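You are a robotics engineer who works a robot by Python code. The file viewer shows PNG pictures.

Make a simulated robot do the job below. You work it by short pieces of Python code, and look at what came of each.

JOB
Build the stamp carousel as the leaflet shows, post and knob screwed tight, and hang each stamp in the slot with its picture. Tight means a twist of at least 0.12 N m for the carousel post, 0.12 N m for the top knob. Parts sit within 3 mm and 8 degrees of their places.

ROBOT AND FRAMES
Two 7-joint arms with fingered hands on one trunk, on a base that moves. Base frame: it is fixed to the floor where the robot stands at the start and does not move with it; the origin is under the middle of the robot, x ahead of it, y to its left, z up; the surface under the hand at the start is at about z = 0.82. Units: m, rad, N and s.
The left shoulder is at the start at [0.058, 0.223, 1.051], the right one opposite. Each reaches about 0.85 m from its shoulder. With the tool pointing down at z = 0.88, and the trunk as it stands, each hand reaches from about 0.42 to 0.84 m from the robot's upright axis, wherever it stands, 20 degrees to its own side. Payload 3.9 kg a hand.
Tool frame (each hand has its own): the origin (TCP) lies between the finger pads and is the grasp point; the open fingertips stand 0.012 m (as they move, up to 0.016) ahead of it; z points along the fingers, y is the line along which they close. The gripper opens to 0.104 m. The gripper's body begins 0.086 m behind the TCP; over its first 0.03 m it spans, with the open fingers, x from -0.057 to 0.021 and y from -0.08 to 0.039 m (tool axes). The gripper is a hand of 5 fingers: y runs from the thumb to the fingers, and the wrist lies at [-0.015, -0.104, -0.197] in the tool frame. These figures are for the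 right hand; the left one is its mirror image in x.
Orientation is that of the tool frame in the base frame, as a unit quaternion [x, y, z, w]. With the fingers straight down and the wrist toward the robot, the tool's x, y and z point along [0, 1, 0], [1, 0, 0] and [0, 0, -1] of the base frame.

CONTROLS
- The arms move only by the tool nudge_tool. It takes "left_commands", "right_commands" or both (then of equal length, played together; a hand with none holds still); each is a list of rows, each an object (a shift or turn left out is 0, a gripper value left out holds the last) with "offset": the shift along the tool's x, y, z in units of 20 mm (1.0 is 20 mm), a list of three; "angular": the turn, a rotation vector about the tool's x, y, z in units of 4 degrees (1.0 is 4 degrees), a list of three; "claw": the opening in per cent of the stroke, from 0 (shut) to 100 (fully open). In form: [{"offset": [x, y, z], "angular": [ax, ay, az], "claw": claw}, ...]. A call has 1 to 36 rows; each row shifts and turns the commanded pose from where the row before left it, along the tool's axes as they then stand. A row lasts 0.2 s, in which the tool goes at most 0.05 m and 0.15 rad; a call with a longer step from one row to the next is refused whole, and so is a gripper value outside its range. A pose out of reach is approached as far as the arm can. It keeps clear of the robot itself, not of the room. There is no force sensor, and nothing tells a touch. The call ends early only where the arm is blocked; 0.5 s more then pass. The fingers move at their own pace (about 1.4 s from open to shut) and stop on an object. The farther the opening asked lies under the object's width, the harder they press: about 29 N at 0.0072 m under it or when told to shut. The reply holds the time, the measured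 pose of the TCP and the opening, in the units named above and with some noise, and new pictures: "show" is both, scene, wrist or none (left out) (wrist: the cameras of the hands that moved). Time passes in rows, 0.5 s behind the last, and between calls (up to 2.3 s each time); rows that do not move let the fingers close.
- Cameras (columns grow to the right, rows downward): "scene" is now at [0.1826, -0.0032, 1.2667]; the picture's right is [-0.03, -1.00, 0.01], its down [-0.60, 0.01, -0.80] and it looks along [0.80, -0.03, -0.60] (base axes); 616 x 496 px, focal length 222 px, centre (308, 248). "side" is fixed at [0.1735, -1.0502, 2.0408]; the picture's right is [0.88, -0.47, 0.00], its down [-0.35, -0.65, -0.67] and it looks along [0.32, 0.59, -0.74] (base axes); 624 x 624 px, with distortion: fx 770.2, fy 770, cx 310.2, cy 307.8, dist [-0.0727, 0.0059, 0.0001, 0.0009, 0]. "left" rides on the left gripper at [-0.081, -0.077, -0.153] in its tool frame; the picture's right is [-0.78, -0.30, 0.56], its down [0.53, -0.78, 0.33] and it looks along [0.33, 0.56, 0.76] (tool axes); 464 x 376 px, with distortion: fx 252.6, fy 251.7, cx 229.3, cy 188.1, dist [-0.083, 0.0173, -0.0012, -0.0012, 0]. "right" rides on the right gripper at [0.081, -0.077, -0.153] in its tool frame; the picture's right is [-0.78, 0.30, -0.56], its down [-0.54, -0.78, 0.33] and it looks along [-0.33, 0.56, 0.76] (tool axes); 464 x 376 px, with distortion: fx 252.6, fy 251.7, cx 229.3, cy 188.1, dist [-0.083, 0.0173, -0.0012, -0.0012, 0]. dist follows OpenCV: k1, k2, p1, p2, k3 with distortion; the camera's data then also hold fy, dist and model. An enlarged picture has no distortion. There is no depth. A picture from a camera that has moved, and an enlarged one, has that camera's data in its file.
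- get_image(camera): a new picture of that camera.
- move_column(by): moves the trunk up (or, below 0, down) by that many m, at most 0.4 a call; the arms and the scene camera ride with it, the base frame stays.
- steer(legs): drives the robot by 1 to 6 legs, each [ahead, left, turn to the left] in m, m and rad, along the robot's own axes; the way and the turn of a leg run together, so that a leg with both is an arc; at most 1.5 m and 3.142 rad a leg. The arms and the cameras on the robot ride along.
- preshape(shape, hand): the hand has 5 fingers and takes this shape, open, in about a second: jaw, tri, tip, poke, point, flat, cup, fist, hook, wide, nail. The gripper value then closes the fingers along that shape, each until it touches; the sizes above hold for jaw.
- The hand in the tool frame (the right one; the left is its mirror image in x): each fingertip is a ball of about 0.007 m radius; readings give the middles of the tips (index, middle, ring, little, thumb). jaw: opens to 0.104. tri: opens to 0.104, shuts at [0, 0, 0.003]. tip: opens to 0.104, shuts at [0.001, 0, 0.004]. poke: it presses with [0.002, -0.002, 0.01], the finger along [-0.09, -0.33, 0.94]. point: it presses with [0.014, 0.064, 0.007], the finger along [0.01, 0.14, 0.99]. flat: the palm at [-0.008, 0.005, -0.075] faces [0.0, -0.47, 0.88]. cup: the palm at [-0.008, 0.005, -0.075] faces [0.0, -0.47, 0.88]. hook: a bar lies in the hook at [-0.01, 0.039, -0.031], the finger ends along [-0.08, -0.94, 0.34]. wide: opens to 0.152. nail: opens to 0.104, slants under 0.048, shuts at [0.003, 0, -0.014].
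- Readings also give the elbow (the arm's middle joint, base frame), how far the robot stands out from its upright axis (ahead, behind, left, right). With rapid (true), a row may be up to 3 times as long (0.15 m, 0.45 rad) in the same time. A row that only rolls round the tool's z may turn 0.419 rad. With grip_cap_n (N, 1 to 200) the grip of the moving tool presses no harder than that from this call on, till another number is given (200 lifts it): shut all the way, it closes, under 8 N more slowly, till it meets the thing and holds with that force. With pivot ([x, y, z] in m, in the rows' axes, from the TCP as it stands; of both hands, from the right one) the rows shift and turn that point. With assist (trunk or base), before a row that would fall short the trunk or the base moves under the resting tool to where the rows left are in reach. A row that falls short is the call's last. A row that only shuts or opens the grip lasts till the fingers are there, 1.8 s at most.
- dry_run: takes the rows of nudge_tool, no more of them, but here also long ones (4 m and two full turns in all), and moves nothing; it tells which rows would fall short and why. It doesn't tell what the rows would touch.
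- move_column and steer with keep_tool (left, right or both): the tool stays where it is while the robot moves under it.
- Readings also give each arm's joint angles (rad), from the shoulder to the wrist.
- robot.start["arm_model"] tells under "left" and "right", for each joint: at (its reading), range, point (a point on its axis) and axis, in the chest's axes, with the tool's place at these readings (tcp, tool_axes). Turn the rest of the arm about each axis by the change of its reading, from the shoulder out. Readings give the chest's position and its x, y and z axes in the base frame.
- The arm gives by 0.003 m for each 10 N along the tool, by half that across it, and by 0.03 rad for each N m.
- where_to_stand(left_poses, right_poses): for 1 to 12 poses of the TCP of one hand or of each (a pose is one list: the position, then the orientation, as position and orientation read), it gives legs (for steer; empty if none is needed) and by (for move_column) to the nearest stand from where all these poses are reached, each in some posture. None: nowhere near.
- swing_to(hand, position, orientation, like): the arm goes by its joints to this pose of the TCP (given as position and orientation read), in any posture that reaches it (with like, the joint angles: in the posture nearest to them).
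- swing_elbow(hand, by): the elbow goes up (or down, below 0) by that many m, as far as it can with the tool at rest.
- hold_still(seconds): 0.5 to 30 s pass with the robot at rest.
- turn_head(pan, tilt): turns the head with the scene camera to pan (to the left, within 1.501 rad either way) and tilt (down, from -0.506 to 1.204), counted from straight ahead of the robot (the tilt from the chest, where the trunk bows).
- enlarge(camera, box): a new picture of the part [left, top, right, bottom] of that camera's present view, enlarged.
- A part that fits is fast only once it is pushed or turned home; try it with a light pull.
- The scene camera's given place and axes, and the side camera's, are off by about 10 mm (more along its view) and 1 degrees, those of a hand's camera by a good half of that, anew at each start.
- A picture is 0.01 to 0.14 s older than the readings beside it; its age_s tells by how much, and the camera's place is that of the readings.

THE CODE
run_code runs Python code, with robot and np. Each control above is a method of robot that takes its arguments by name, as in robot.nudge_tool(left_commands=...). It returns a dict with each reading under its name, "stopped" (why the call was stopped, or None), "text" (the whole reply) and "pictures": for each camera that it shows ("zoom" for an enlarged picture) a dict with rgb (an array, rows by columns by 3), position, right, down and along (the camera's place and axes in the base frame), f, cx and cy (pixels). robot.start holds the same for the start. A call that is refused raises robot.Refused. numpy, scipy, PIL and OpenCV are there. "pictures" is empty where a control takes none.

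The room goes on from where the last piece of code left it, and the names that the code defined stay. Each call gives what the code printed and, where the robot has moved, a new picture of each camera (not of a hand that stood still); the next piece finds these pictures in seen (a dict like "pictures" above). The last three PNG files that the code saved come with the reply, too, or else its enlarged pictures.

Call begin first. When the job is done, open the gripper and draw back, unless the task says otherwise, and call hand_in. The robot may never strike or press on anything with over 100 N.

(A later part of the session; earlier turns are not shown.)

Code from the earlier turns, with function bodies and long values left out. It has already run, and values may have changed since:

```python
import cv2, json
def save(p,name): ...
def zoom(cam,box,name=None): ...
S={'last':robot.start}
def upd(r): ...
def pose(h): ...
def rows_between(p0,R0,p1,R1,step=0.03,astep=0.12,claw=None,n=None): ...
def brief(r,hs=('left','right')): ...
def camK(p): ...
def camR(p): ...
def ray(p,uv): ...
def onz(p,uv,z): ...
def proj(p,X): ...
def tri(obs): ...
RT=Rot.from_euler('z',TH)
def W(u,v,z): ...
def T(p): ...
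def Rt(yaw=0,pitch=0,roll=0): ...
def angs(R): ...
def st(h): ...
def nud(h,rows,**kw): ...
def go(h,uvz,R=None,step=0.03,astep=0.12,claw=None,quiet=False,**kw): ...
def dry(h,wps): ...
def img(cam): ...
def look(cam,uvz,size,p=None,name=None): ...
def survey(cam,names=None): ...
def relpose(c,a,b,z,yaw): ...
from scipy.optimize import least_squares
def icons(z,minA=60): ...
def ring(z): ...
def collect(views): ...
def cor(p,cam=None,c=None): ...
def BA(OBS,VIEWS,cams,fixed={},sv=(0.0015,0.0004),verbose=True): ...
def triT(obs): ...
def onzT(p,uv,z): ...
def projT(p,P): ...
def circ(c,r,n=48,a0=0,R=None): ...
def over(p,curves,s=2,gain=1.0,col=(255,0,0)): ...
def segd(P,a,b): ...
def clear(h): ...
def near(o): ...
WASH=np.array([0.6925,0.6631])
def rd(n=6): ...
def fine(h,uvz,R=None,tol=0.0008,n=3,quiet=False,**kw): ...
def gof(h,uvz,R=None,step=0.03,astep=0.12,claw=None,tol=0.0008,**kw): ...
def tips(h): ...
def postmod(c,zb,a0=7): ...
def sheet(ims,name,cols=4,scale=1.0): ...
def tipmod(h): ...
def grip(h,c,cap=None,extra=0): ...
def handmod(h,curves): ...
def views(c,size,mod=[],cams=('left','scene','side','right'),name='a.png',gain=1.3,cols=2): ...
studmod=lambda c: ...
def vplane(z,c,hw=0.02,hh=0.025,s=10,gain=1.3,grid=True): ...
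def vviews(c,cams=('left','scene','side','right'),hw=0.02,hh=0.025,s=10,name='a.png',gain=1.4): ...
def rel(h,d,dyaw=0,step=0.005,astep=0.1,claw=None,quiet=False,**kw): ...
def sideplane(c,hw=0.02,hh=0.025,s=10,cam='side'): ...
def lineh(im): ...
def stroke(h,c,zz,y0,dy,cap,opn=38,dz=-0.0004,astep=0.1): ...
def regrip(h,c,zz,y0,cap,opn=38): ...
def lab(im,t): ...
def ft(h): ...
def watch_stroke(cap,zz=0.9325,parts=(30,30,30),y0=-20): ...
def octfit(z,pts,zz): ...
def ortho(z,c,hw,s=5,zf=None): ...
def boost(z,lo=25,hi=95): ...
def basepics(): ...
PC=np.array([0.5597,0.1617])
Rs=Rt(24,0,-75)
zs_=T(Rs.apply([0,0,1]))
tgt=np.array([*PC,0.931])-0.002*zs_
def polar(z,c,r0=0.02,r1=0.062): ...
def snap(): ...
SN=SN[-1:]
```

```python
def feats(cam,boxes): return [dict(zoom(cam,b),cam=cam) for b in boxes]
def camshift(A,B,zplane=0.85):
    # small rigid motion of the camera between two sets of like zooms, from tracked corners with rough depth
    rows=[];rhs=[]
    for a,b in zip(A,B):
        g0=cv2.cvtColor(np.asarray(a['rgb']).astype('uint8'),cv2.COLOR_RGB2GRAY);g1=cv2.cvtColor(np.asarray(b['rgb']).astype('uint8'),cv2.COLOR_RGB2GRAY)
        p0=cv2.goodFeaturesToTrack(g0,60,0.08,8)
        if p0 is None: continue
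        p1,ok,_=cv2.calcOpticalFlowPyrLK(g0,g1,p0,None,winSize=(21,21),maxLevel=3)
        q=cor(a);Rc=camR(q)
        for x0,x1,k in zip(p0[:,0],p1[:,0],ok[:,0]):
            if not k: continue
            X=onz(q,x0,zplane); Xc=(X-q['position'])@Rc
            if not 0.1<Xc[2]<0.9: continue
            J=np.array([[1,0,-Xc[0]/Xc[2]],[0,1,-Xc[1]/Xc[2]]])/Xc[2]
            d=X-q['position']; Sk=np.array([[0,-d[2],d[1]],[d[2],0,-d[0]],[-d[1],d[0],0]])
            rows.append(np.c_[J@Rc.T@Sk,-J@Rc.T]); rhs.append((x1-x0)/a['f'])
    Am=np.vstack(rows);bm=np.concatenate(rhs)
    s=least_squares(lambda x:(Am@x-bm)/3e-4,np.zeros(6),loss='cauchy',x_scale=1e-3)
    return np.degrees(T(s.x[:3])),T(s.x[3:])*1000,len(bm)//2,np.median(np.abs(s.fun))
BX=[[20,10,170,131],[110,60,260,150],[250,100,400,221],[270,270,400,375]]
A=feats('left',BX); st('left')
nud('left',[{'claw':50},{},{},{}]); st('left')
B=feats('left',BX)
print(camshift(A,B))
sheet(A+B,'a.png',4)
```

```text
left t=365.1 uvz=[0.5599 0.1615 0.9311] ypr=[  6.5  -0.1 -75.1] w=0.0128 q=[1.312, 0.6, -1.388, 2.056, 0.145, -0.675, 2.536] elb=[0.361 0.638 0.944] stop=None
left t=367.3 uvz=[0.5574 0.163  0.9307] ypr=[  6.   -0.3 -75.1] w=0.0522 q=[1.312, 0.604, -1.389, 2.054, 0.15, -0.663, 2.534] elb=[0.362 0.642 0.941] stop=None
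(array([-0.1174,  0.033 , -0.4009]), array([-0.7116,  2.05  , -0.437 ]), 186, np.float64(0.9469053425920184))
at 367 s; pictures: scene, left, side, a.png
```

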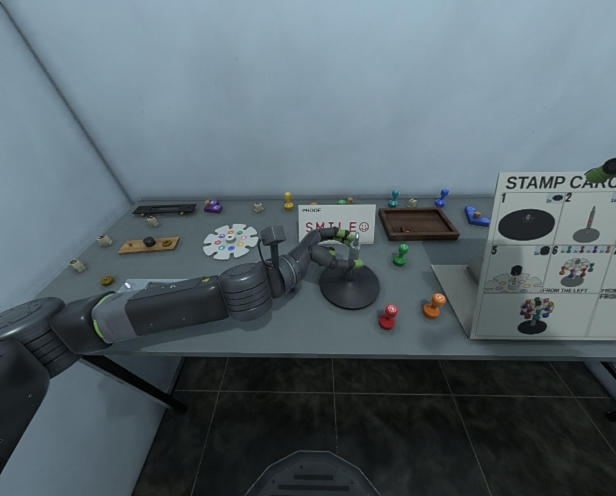

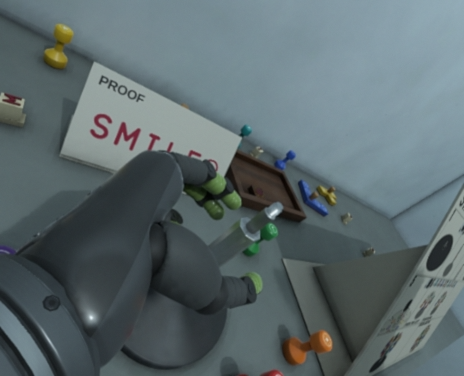

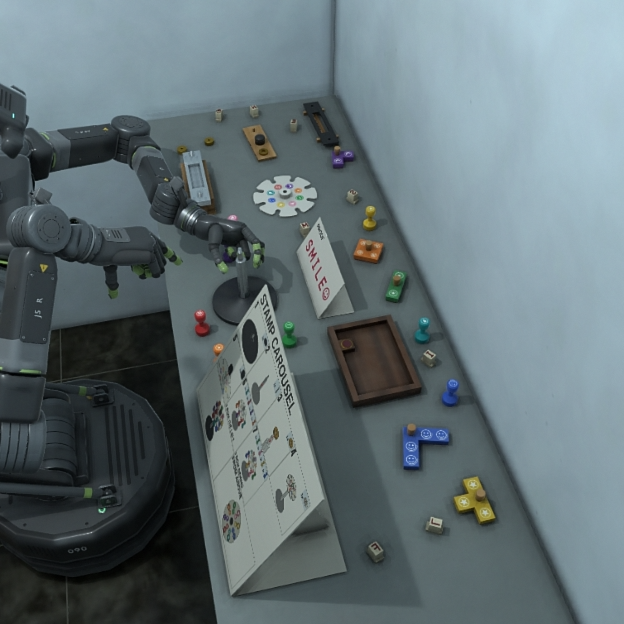

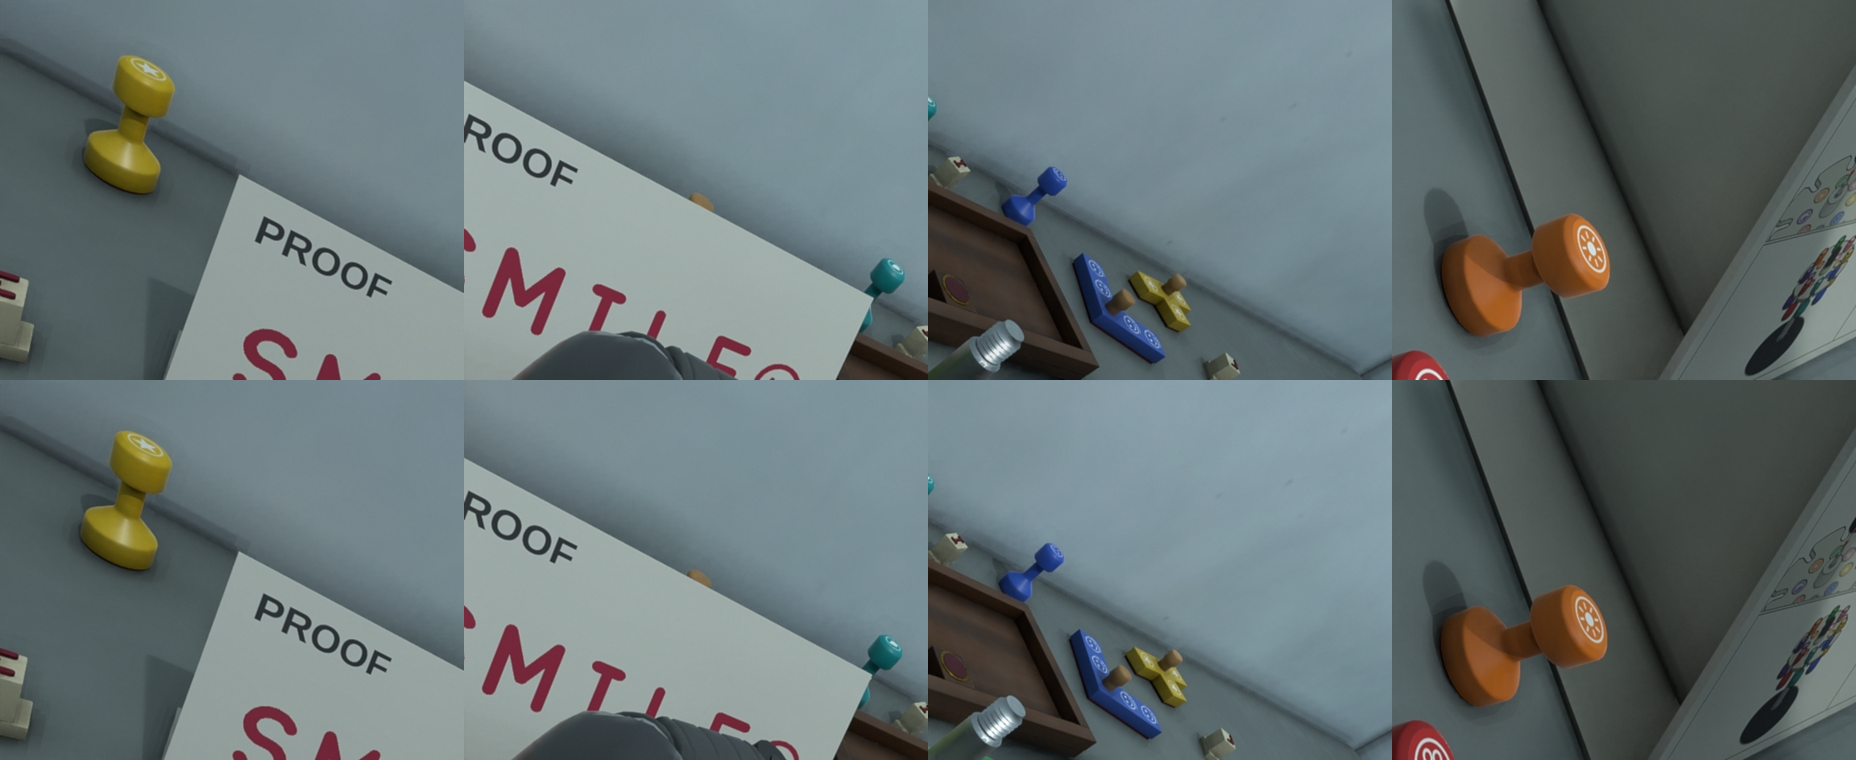

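```python
p,R=pose('left')
go('left',T(p)+[0,0.01,0.06],R,step=0.015)
go('left',(0.56,0.24,1.06),Rt(5,0,-45))
go('left',(0.62,0.50,1.04),Rt(15,0,0))
go('left',(*WASH,0.93),Rt(15),claw=42)
gof('left',(*WASH,0.865),Rt(15),step=0.02); print(clear('left'))
wm=lambda c,z:[circ([*c,z],0.013),circ([*c,z],0.0055),circ([*c,z-0.005],0.013)]
zs=views((*WASH,0.84),0.08,wm(WASH,0.833)+tipmod('left'),cams=('left','side','scene'))
```

```text
left t=368.7 uvz=[0.5574 0.1738 0.9911] ypr=[  6.1  -0.1 -75.1] w=0.0521 q=[1.457, 0.639, -1.353, 2.107, 0.356, -0.714, 2.482] elb=[0.37  0.651 0.984] stop=None
left t=370.1 uvz=[0.5611 0.2386 1.0591] ypr=[  4.8   0.2 -45.2] w=0.0521 q=[2.096, 0.7, -1.546, 2.0, 1.264, -0.937, 1.866] elb=[0.35  0.668 1.147] stop=None
left t=373.0 uvz=[0.6135 0.5018 1.042 ] ypr=[15.1 -0.1  0.4] w=0.0521 q=[2.307, 0.836, -1.747, 1.702, 1.4, -1.48, 1.094] elb=[0.304 0.701 1.173] stop=None
left t=375.0 uvz=[0.6992 0.6637 0.9264] ypr=[15.1 -0.1 -0.4] w=0.0426 q=[2.016, 0.96, -1.796, 1.297, 1.349, -1.087, 0.663] elb=[0.3   0.726 1.105] stop=None
left t=376.8 uvz=[0.6918 0.6626 0.8645] ypr=[15.1 -0.1  0.1] w=0.0426 q=[1.922, 0.988, -1.847, 1.361, 1.264, -0.972, 0.763] elb=[0.295 0.73  1.086] stop=None
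leaflet: forearm 0.695 hand 0.695 cam 0.611 | wall elbow 0.200
at 377 s; pictures: scene, left, side, a.png
```

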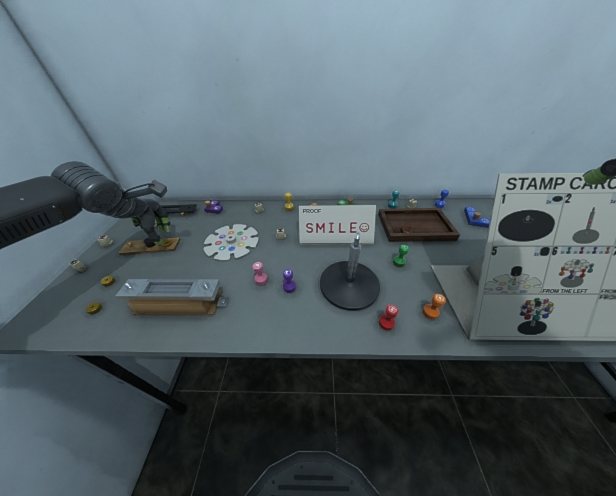

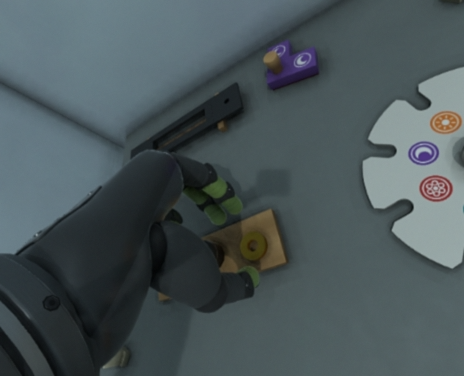

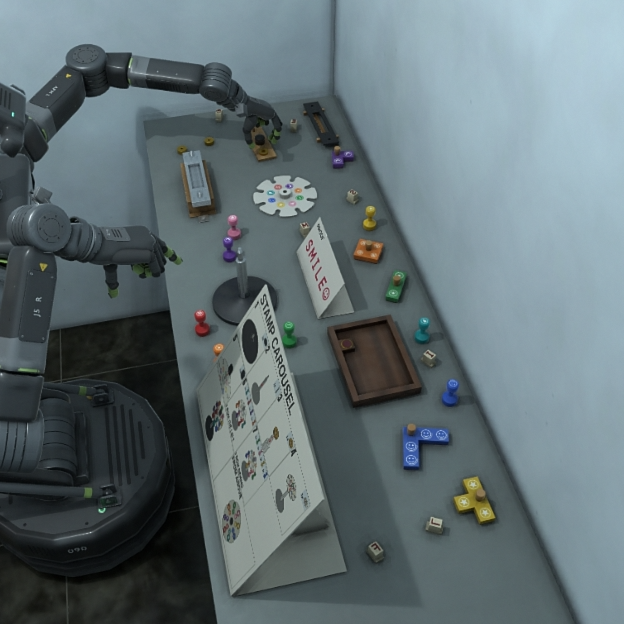

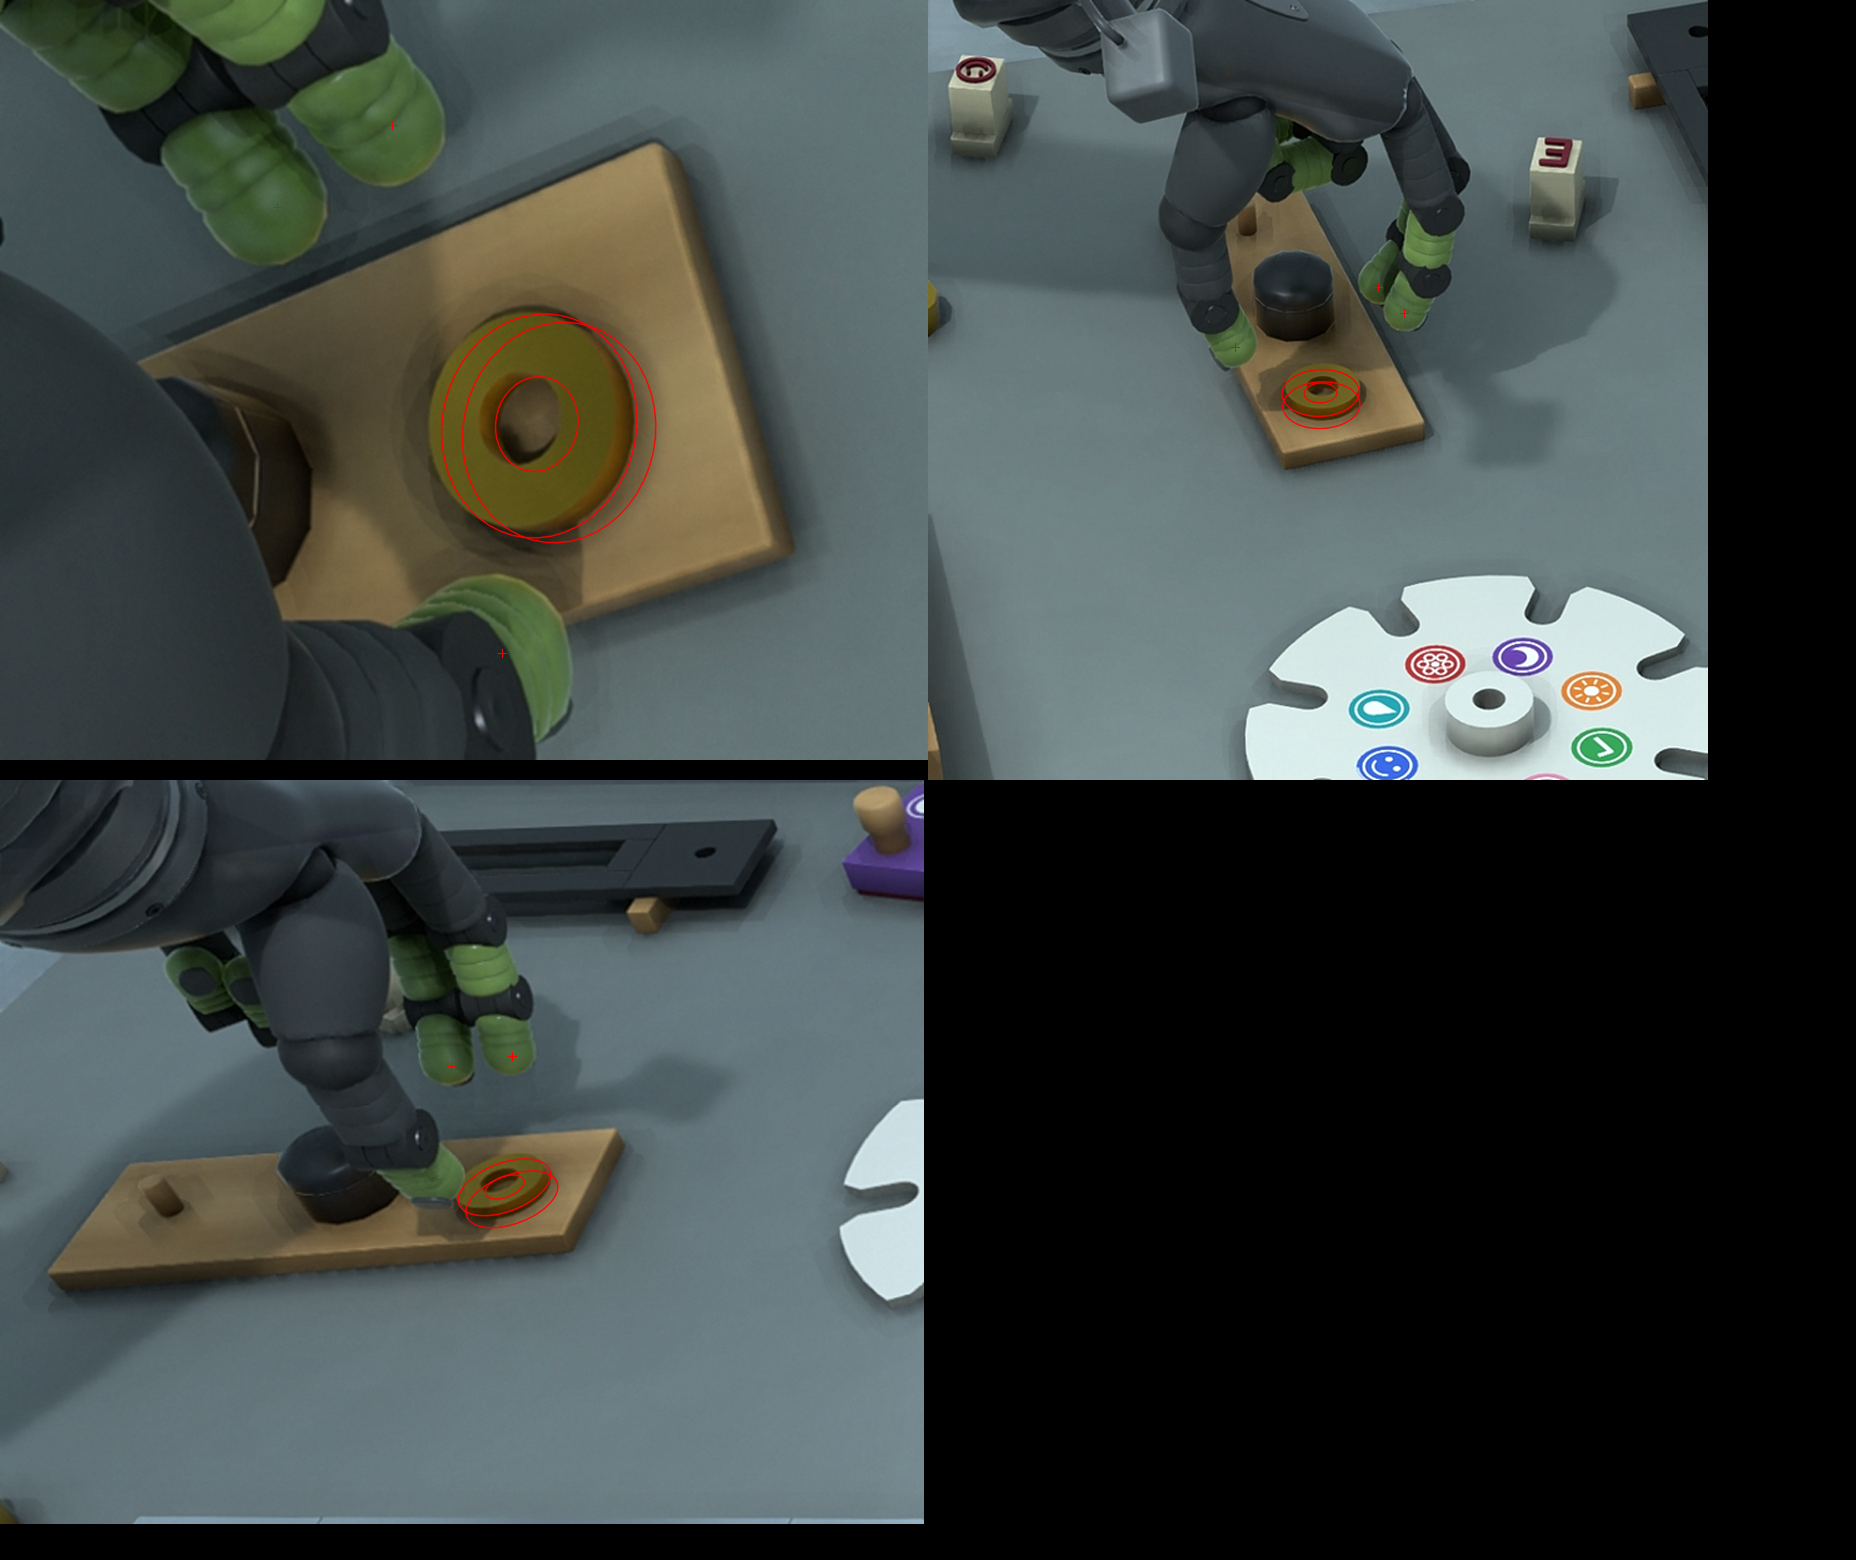

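```python
def go(h,uvz,R=None,step=0.03,astep=0.12,claw=None,quiet=False,**kw):
    p0,R0=pose(h)
    if R is None: R=R0
    rows=rows_between(p0,R0,W(*uvz),R,step,astep,claw)
    r=nud(h,rows+[{}]*(3 if len(rows)>3 else 1),**kw)
    if not quiet: st(h)
    return r
WASH=np.array([0.6925,0.6645])
nud('left',[{'claw':31}])
gof('left',(*WASH,0.846),Rt(15),step=0.008)
rel('left',(0,0,-0.0065),step=0.002); print(ft('left'))
zs=views((*WASH,0.84),0.07,wm(WASH,0.833)+tipmod('left'),cams=('left','side','scene'))
```

```text
left t=380.8 uvz=[0.693  0.6647 0.8463] ypr=[15.1  0.3  0.2] w=0.0304 q=[1.881, 0.988, -1.843, 1.354, 1.241, -0.935, 0.775] elb=[0.293 0.733 1.08 ] stop=None
left t=381.9 uvz=[0.6934 0.6667 0.8402] ypr=[15.1  0.3  0.2] w=0.0304 q=[1.869, 0.99, -1.845, 1.353, 1.234, -0.923, 0.78] elb=[0.296 0.729 1.079] stop=None
[[-8.1, 22.6, 4.2], [9.3, 22.9, 3.9], [0.7, -23.7, 3.1]]
at 382 s; pictures: scene, left, side, a.png
```

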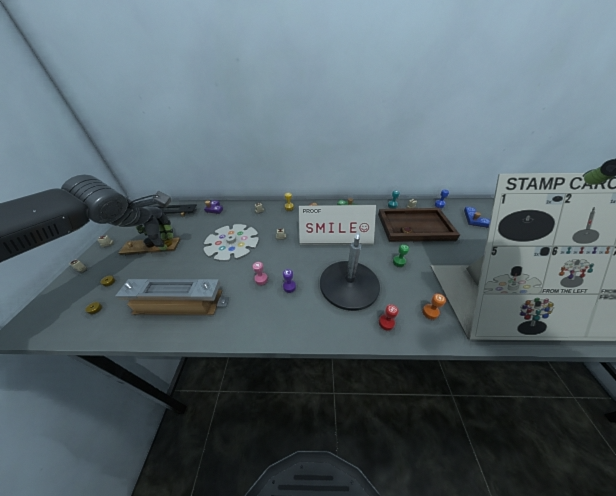

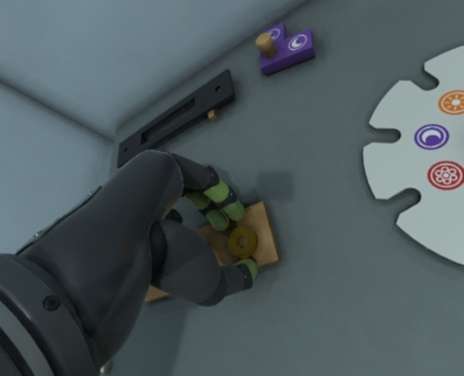

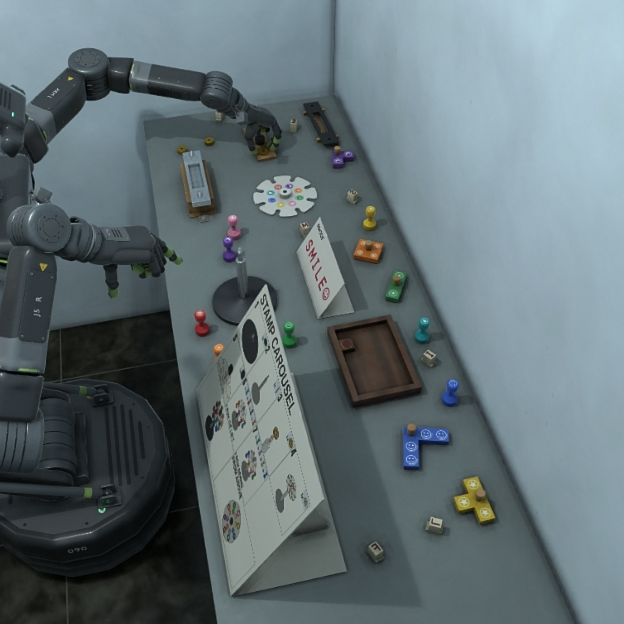

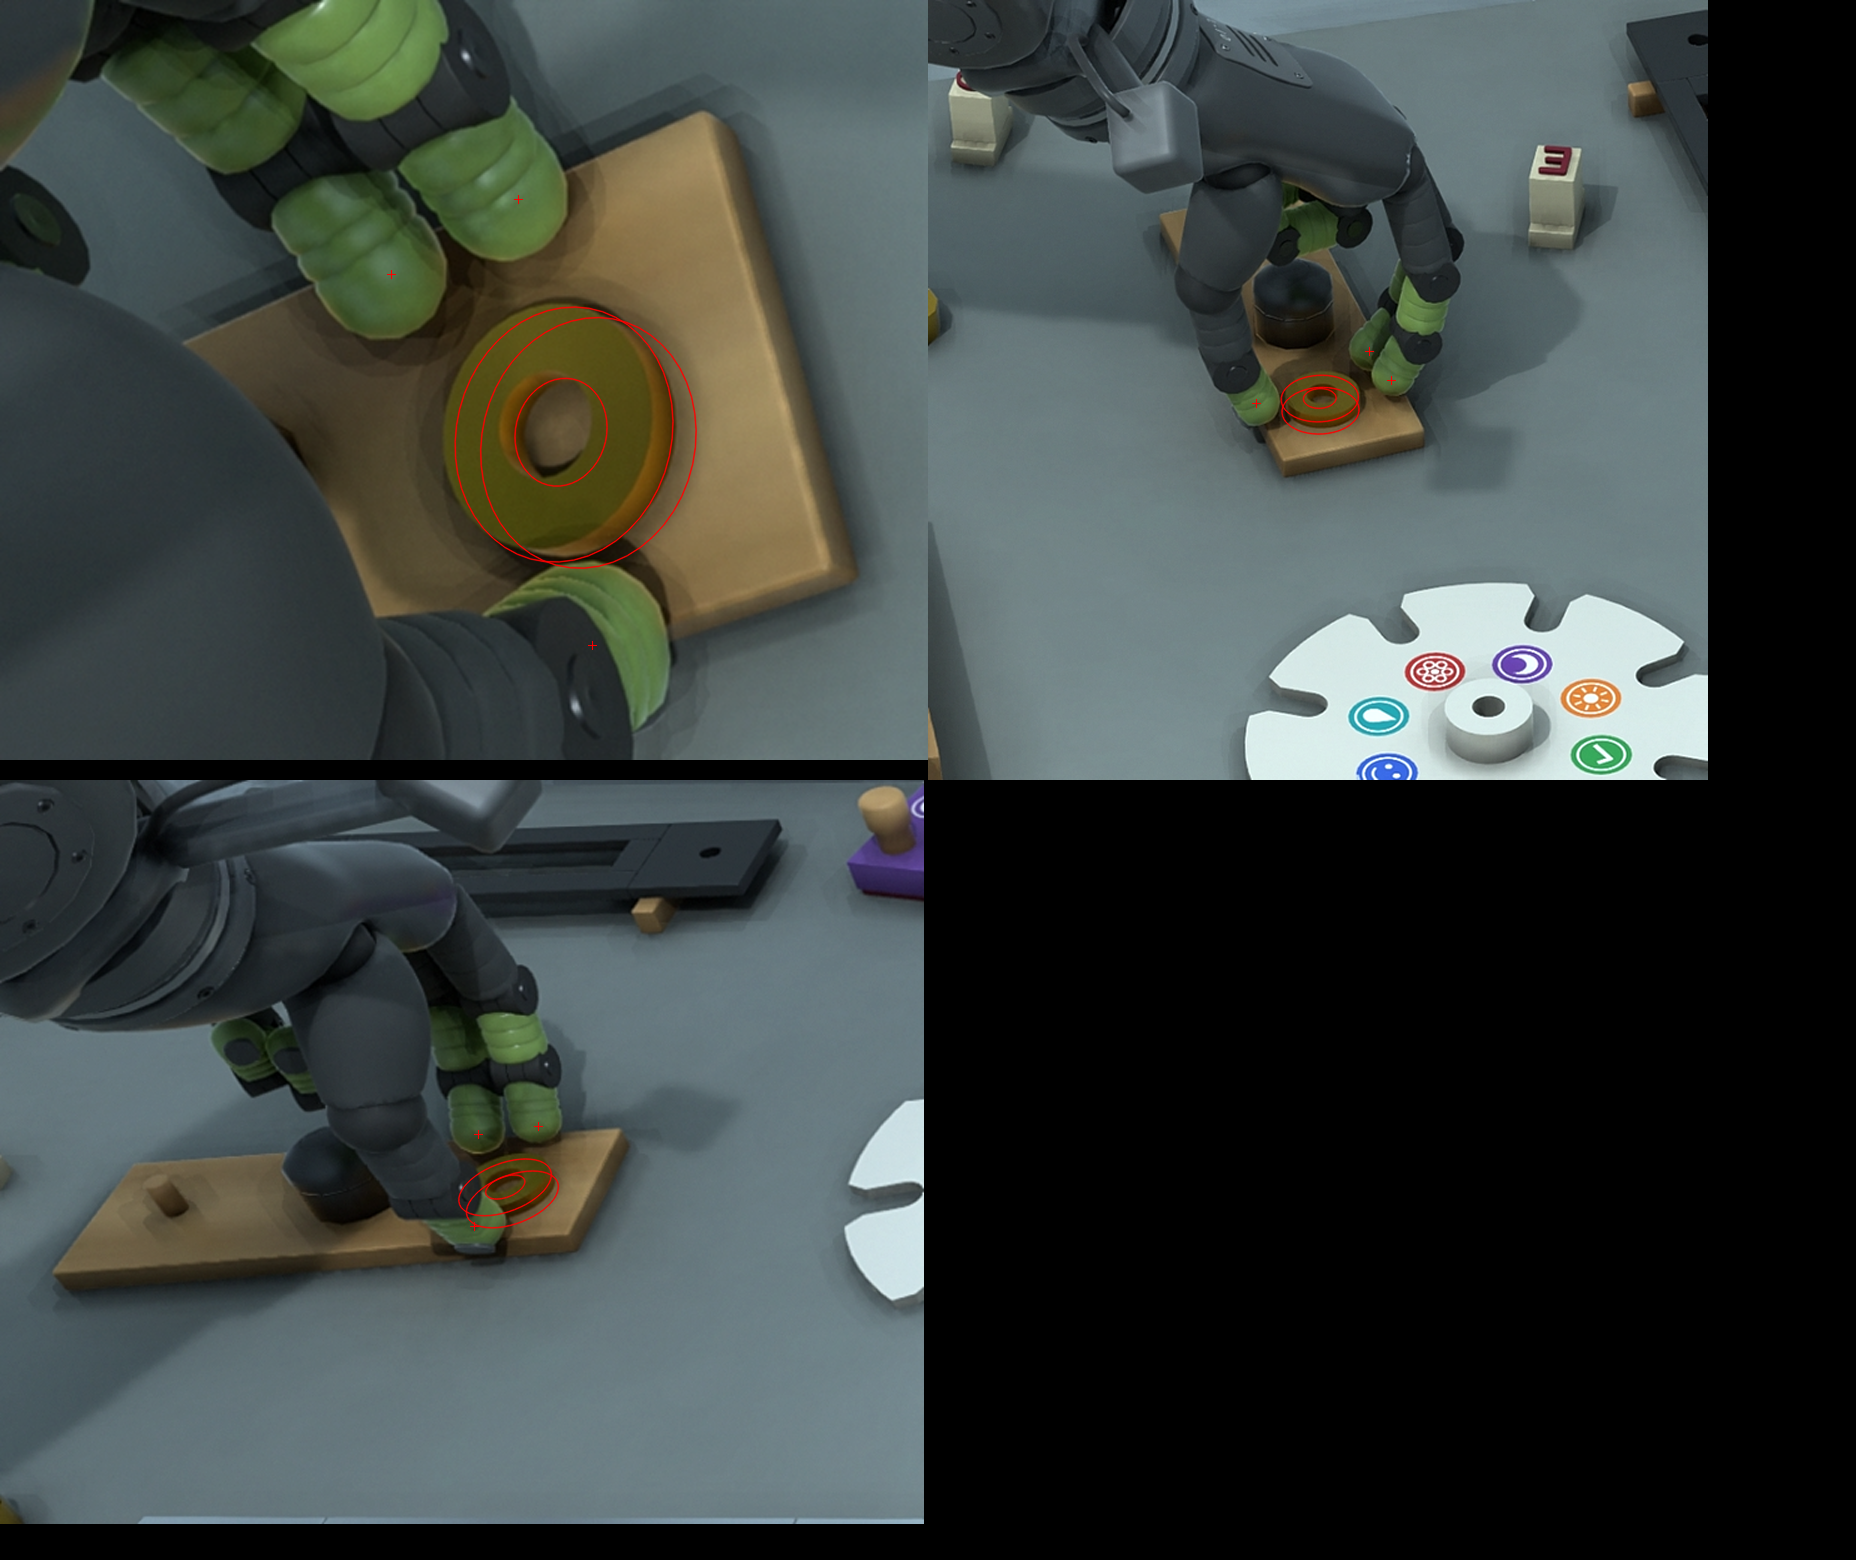

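```python
rel('left',(0,0,-0.0018),step=0.001); print(ft('left'))
grip('left',0,5,5); st('left')
HB=[205,205,285,270]
z0=dict(zoom('left',HB),cam='left'); s0=look('side',(*WASH,0.84),0.05); c0=look('scene',(*WASH,0.84),0.05)
rel('left',(0,0,0.005),step=0.002); print(ft('left'))
z1=dict(zoom('left',HB),cam='left'); s1=look('side',(*WASH,0.84),0.05); c1=look('scene',(*WASH,0.84),0.05)
sheet([over(z0,[],1.4,1.4),s0,c0,over(z1,[],1.4,1.4),s1,c1],'a.png',3)
```

```text
left t=382.8 uvz=[0.6939 0.6645 0.8395] ypr=[15.1 -0.   0.3] w=0.0310 q=[1.868, 0.984, -1.843, 1.347, 1.237, -0.929, 0.777] elb=[0.299 0.733 1.076] stop=None
[[-8.1, 22.6, 4.2], [9.3, 22.9, 3.9], [0.7, -23.7, 3.1]]
grip left 0.0154 [[-0.0096, 0.0167, 0.0037], [0.0091, 0.0155, 0.0043], [0.0003, -0.0137, 0.0031]]
left t=384.8 uvz=[0.6933 0.6665 0.8405] ypr=[15.1 -0.2  0.2] w=0.0154 q=[1.868, 0.984, -1.841, 1.344, 1.243, -0.93, 0.771] elb=[0.298 0.734 1.077] stop=None
left t=386.1 uvz=[0.6935 0.6656 0.8436] ypr=[15.1 -0.2  0.2] w=0.0123 q=[1.874, 0.984, -1.838, 1.346, 1.244, -0.941, 0.768] elb=[0.296 0.731 1.08 ] stop=None
[[-8.2, 14.1, 4.0], [8.2, 12.6, 3.7], [-0.4, -9.3, 1.8]]
at 386 s; pictures: scene, left, side, a.png
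```

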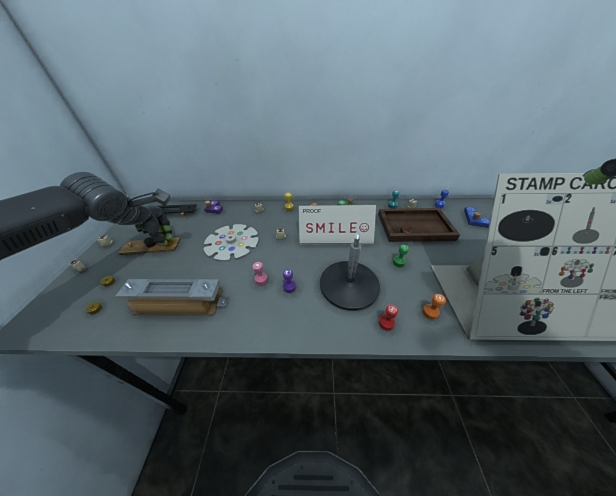

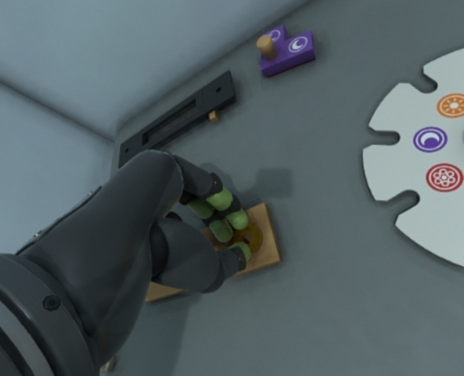

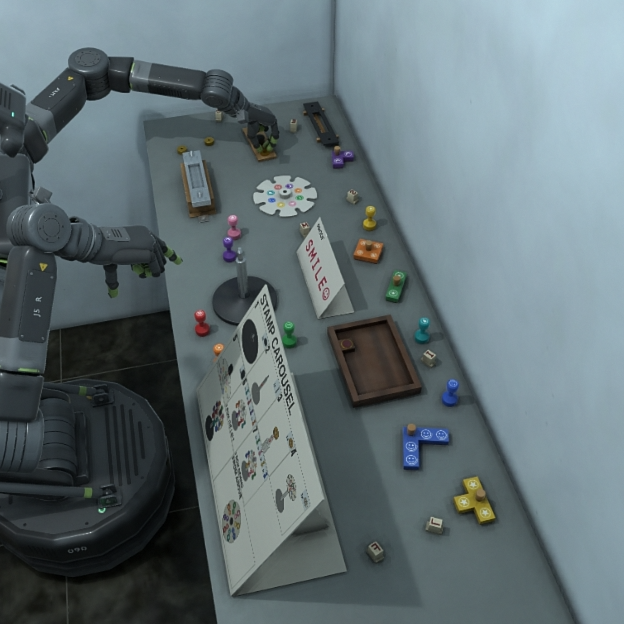

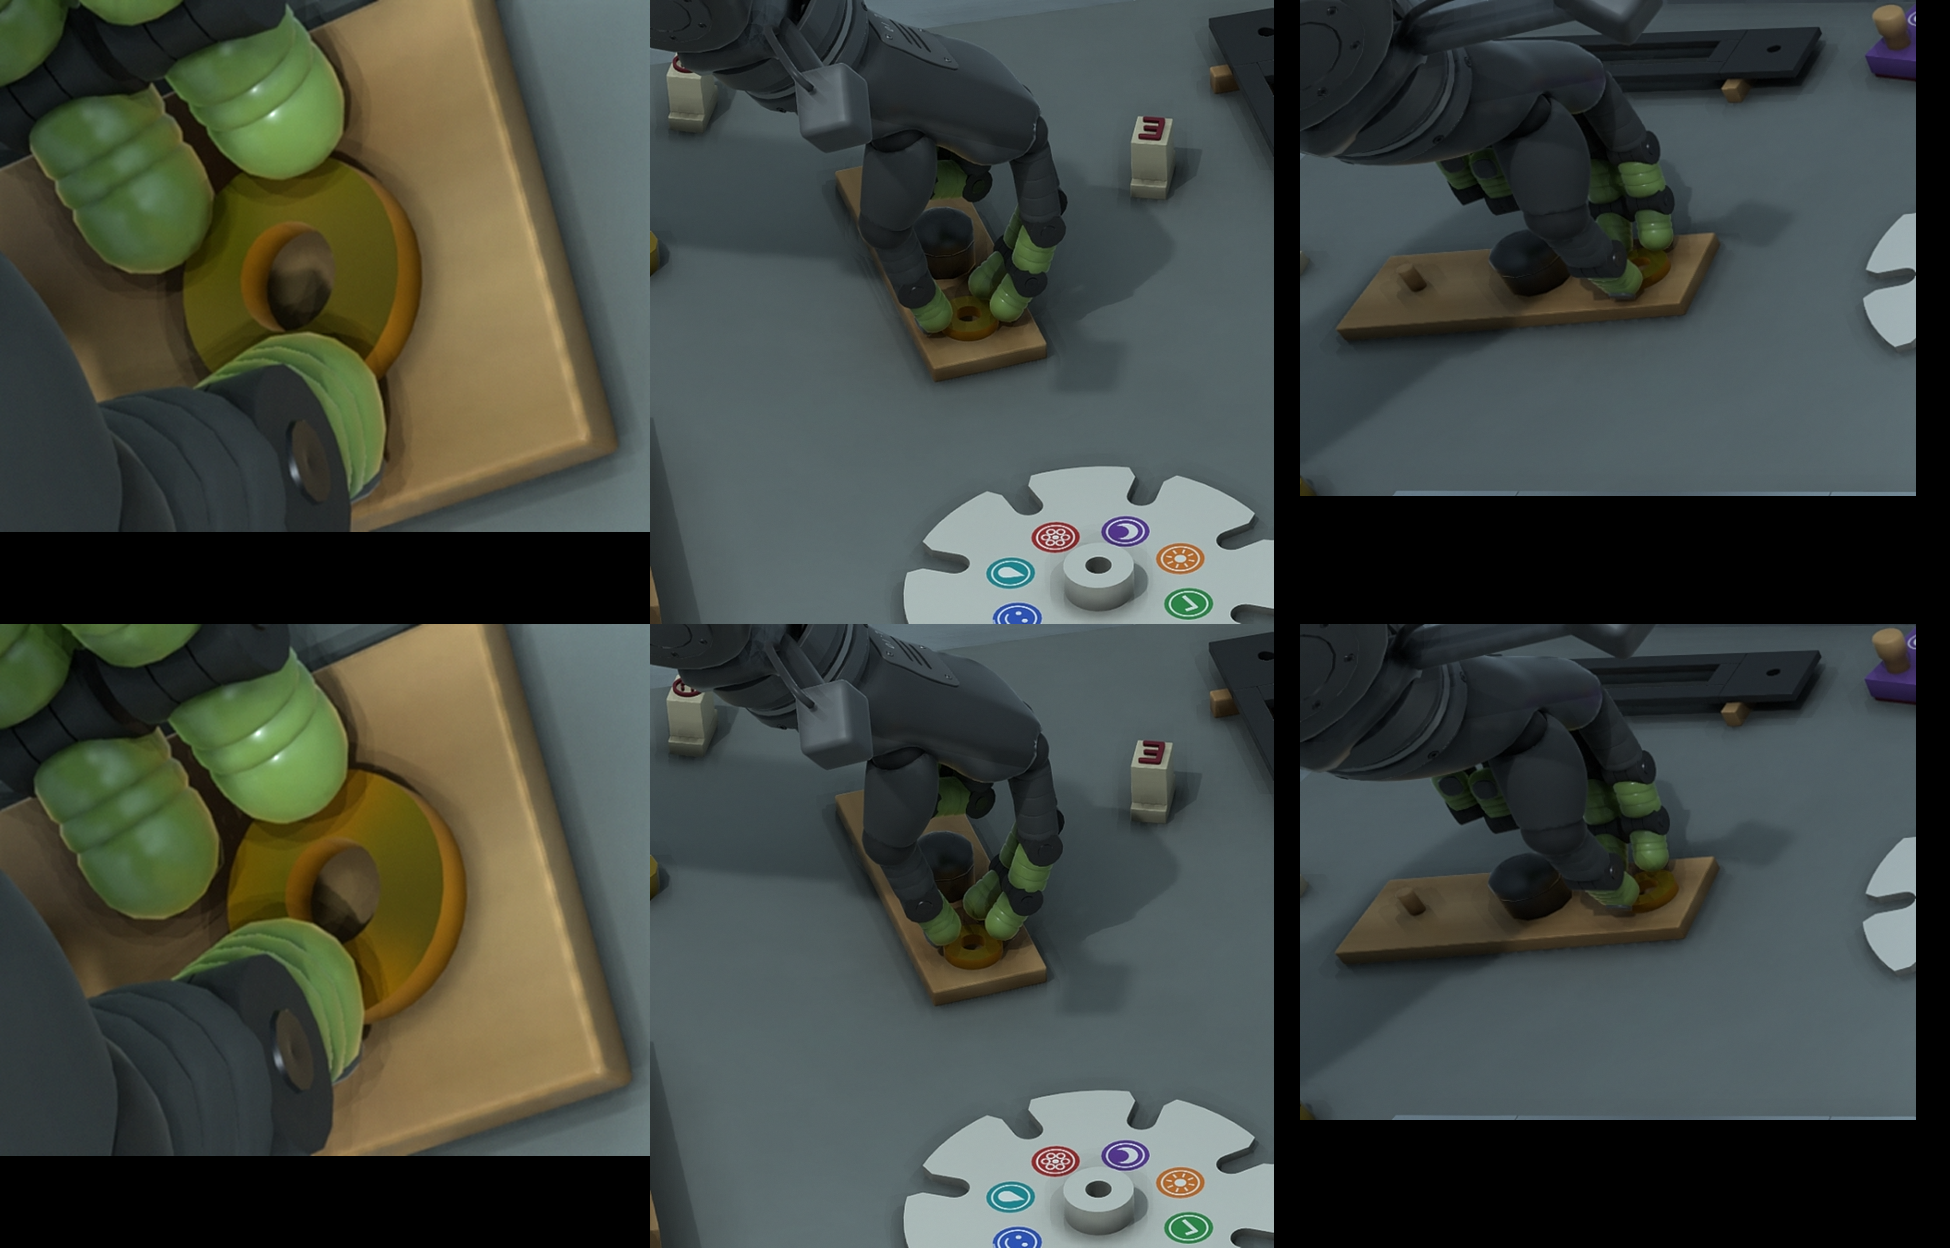

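```python
nud('left',[{'claw':40},{}])
go('left',(*WASH,0.90),Rt(15),step=0.015)
r=upd(robot.preshape(shape='nail',hand='left'))
nud('left',[{'claw':35},{},{}]); print(S['last']['left_gripper_width'],S['last']['left_fingertips'])
gof('left',(*WASH,0.86),Rt(-15),step=0.015); print(clear('left'))
zs=views((*WASH,0.86),0.14,wm(WASH,0.833)+tipmod('left'),cams=('left','side','scene'))
```

```text
left t=389.0 uvz=[0.6917 0.6646 0.9009] ypr=[15.1  0.4  0.1] w=0.0424 q=[1.976, 0.995, -1.81, 1.361, 1.293, -1.044, 0.719] elb=[0.295 0.734 1.097] stop=None
0.0369 [[-0.002, 0.0248, -0.014], [0.0098, -0.004, -0.0465], [0.025, -0.0083, -0.0551], [0.0357, -0.0085, -0.0616], [-0.0014, -0.0255, -0.015]]
left t=395.5 uvz=[0.6906 0.6655 0.8607] ypr=[-15.    0.1  -0.1] w=0.0369 q=[1.826, 1.016, -1.712, 1.201, 1.709, -0.883, -0.113] elb=[0.292 0.739 1.068] stop=None
leaflet: forearm 0.752 hand 0.715 cam 0.652 | wall elbow 0.191
at 396 s; pictures: scene, left, side, a.png
```

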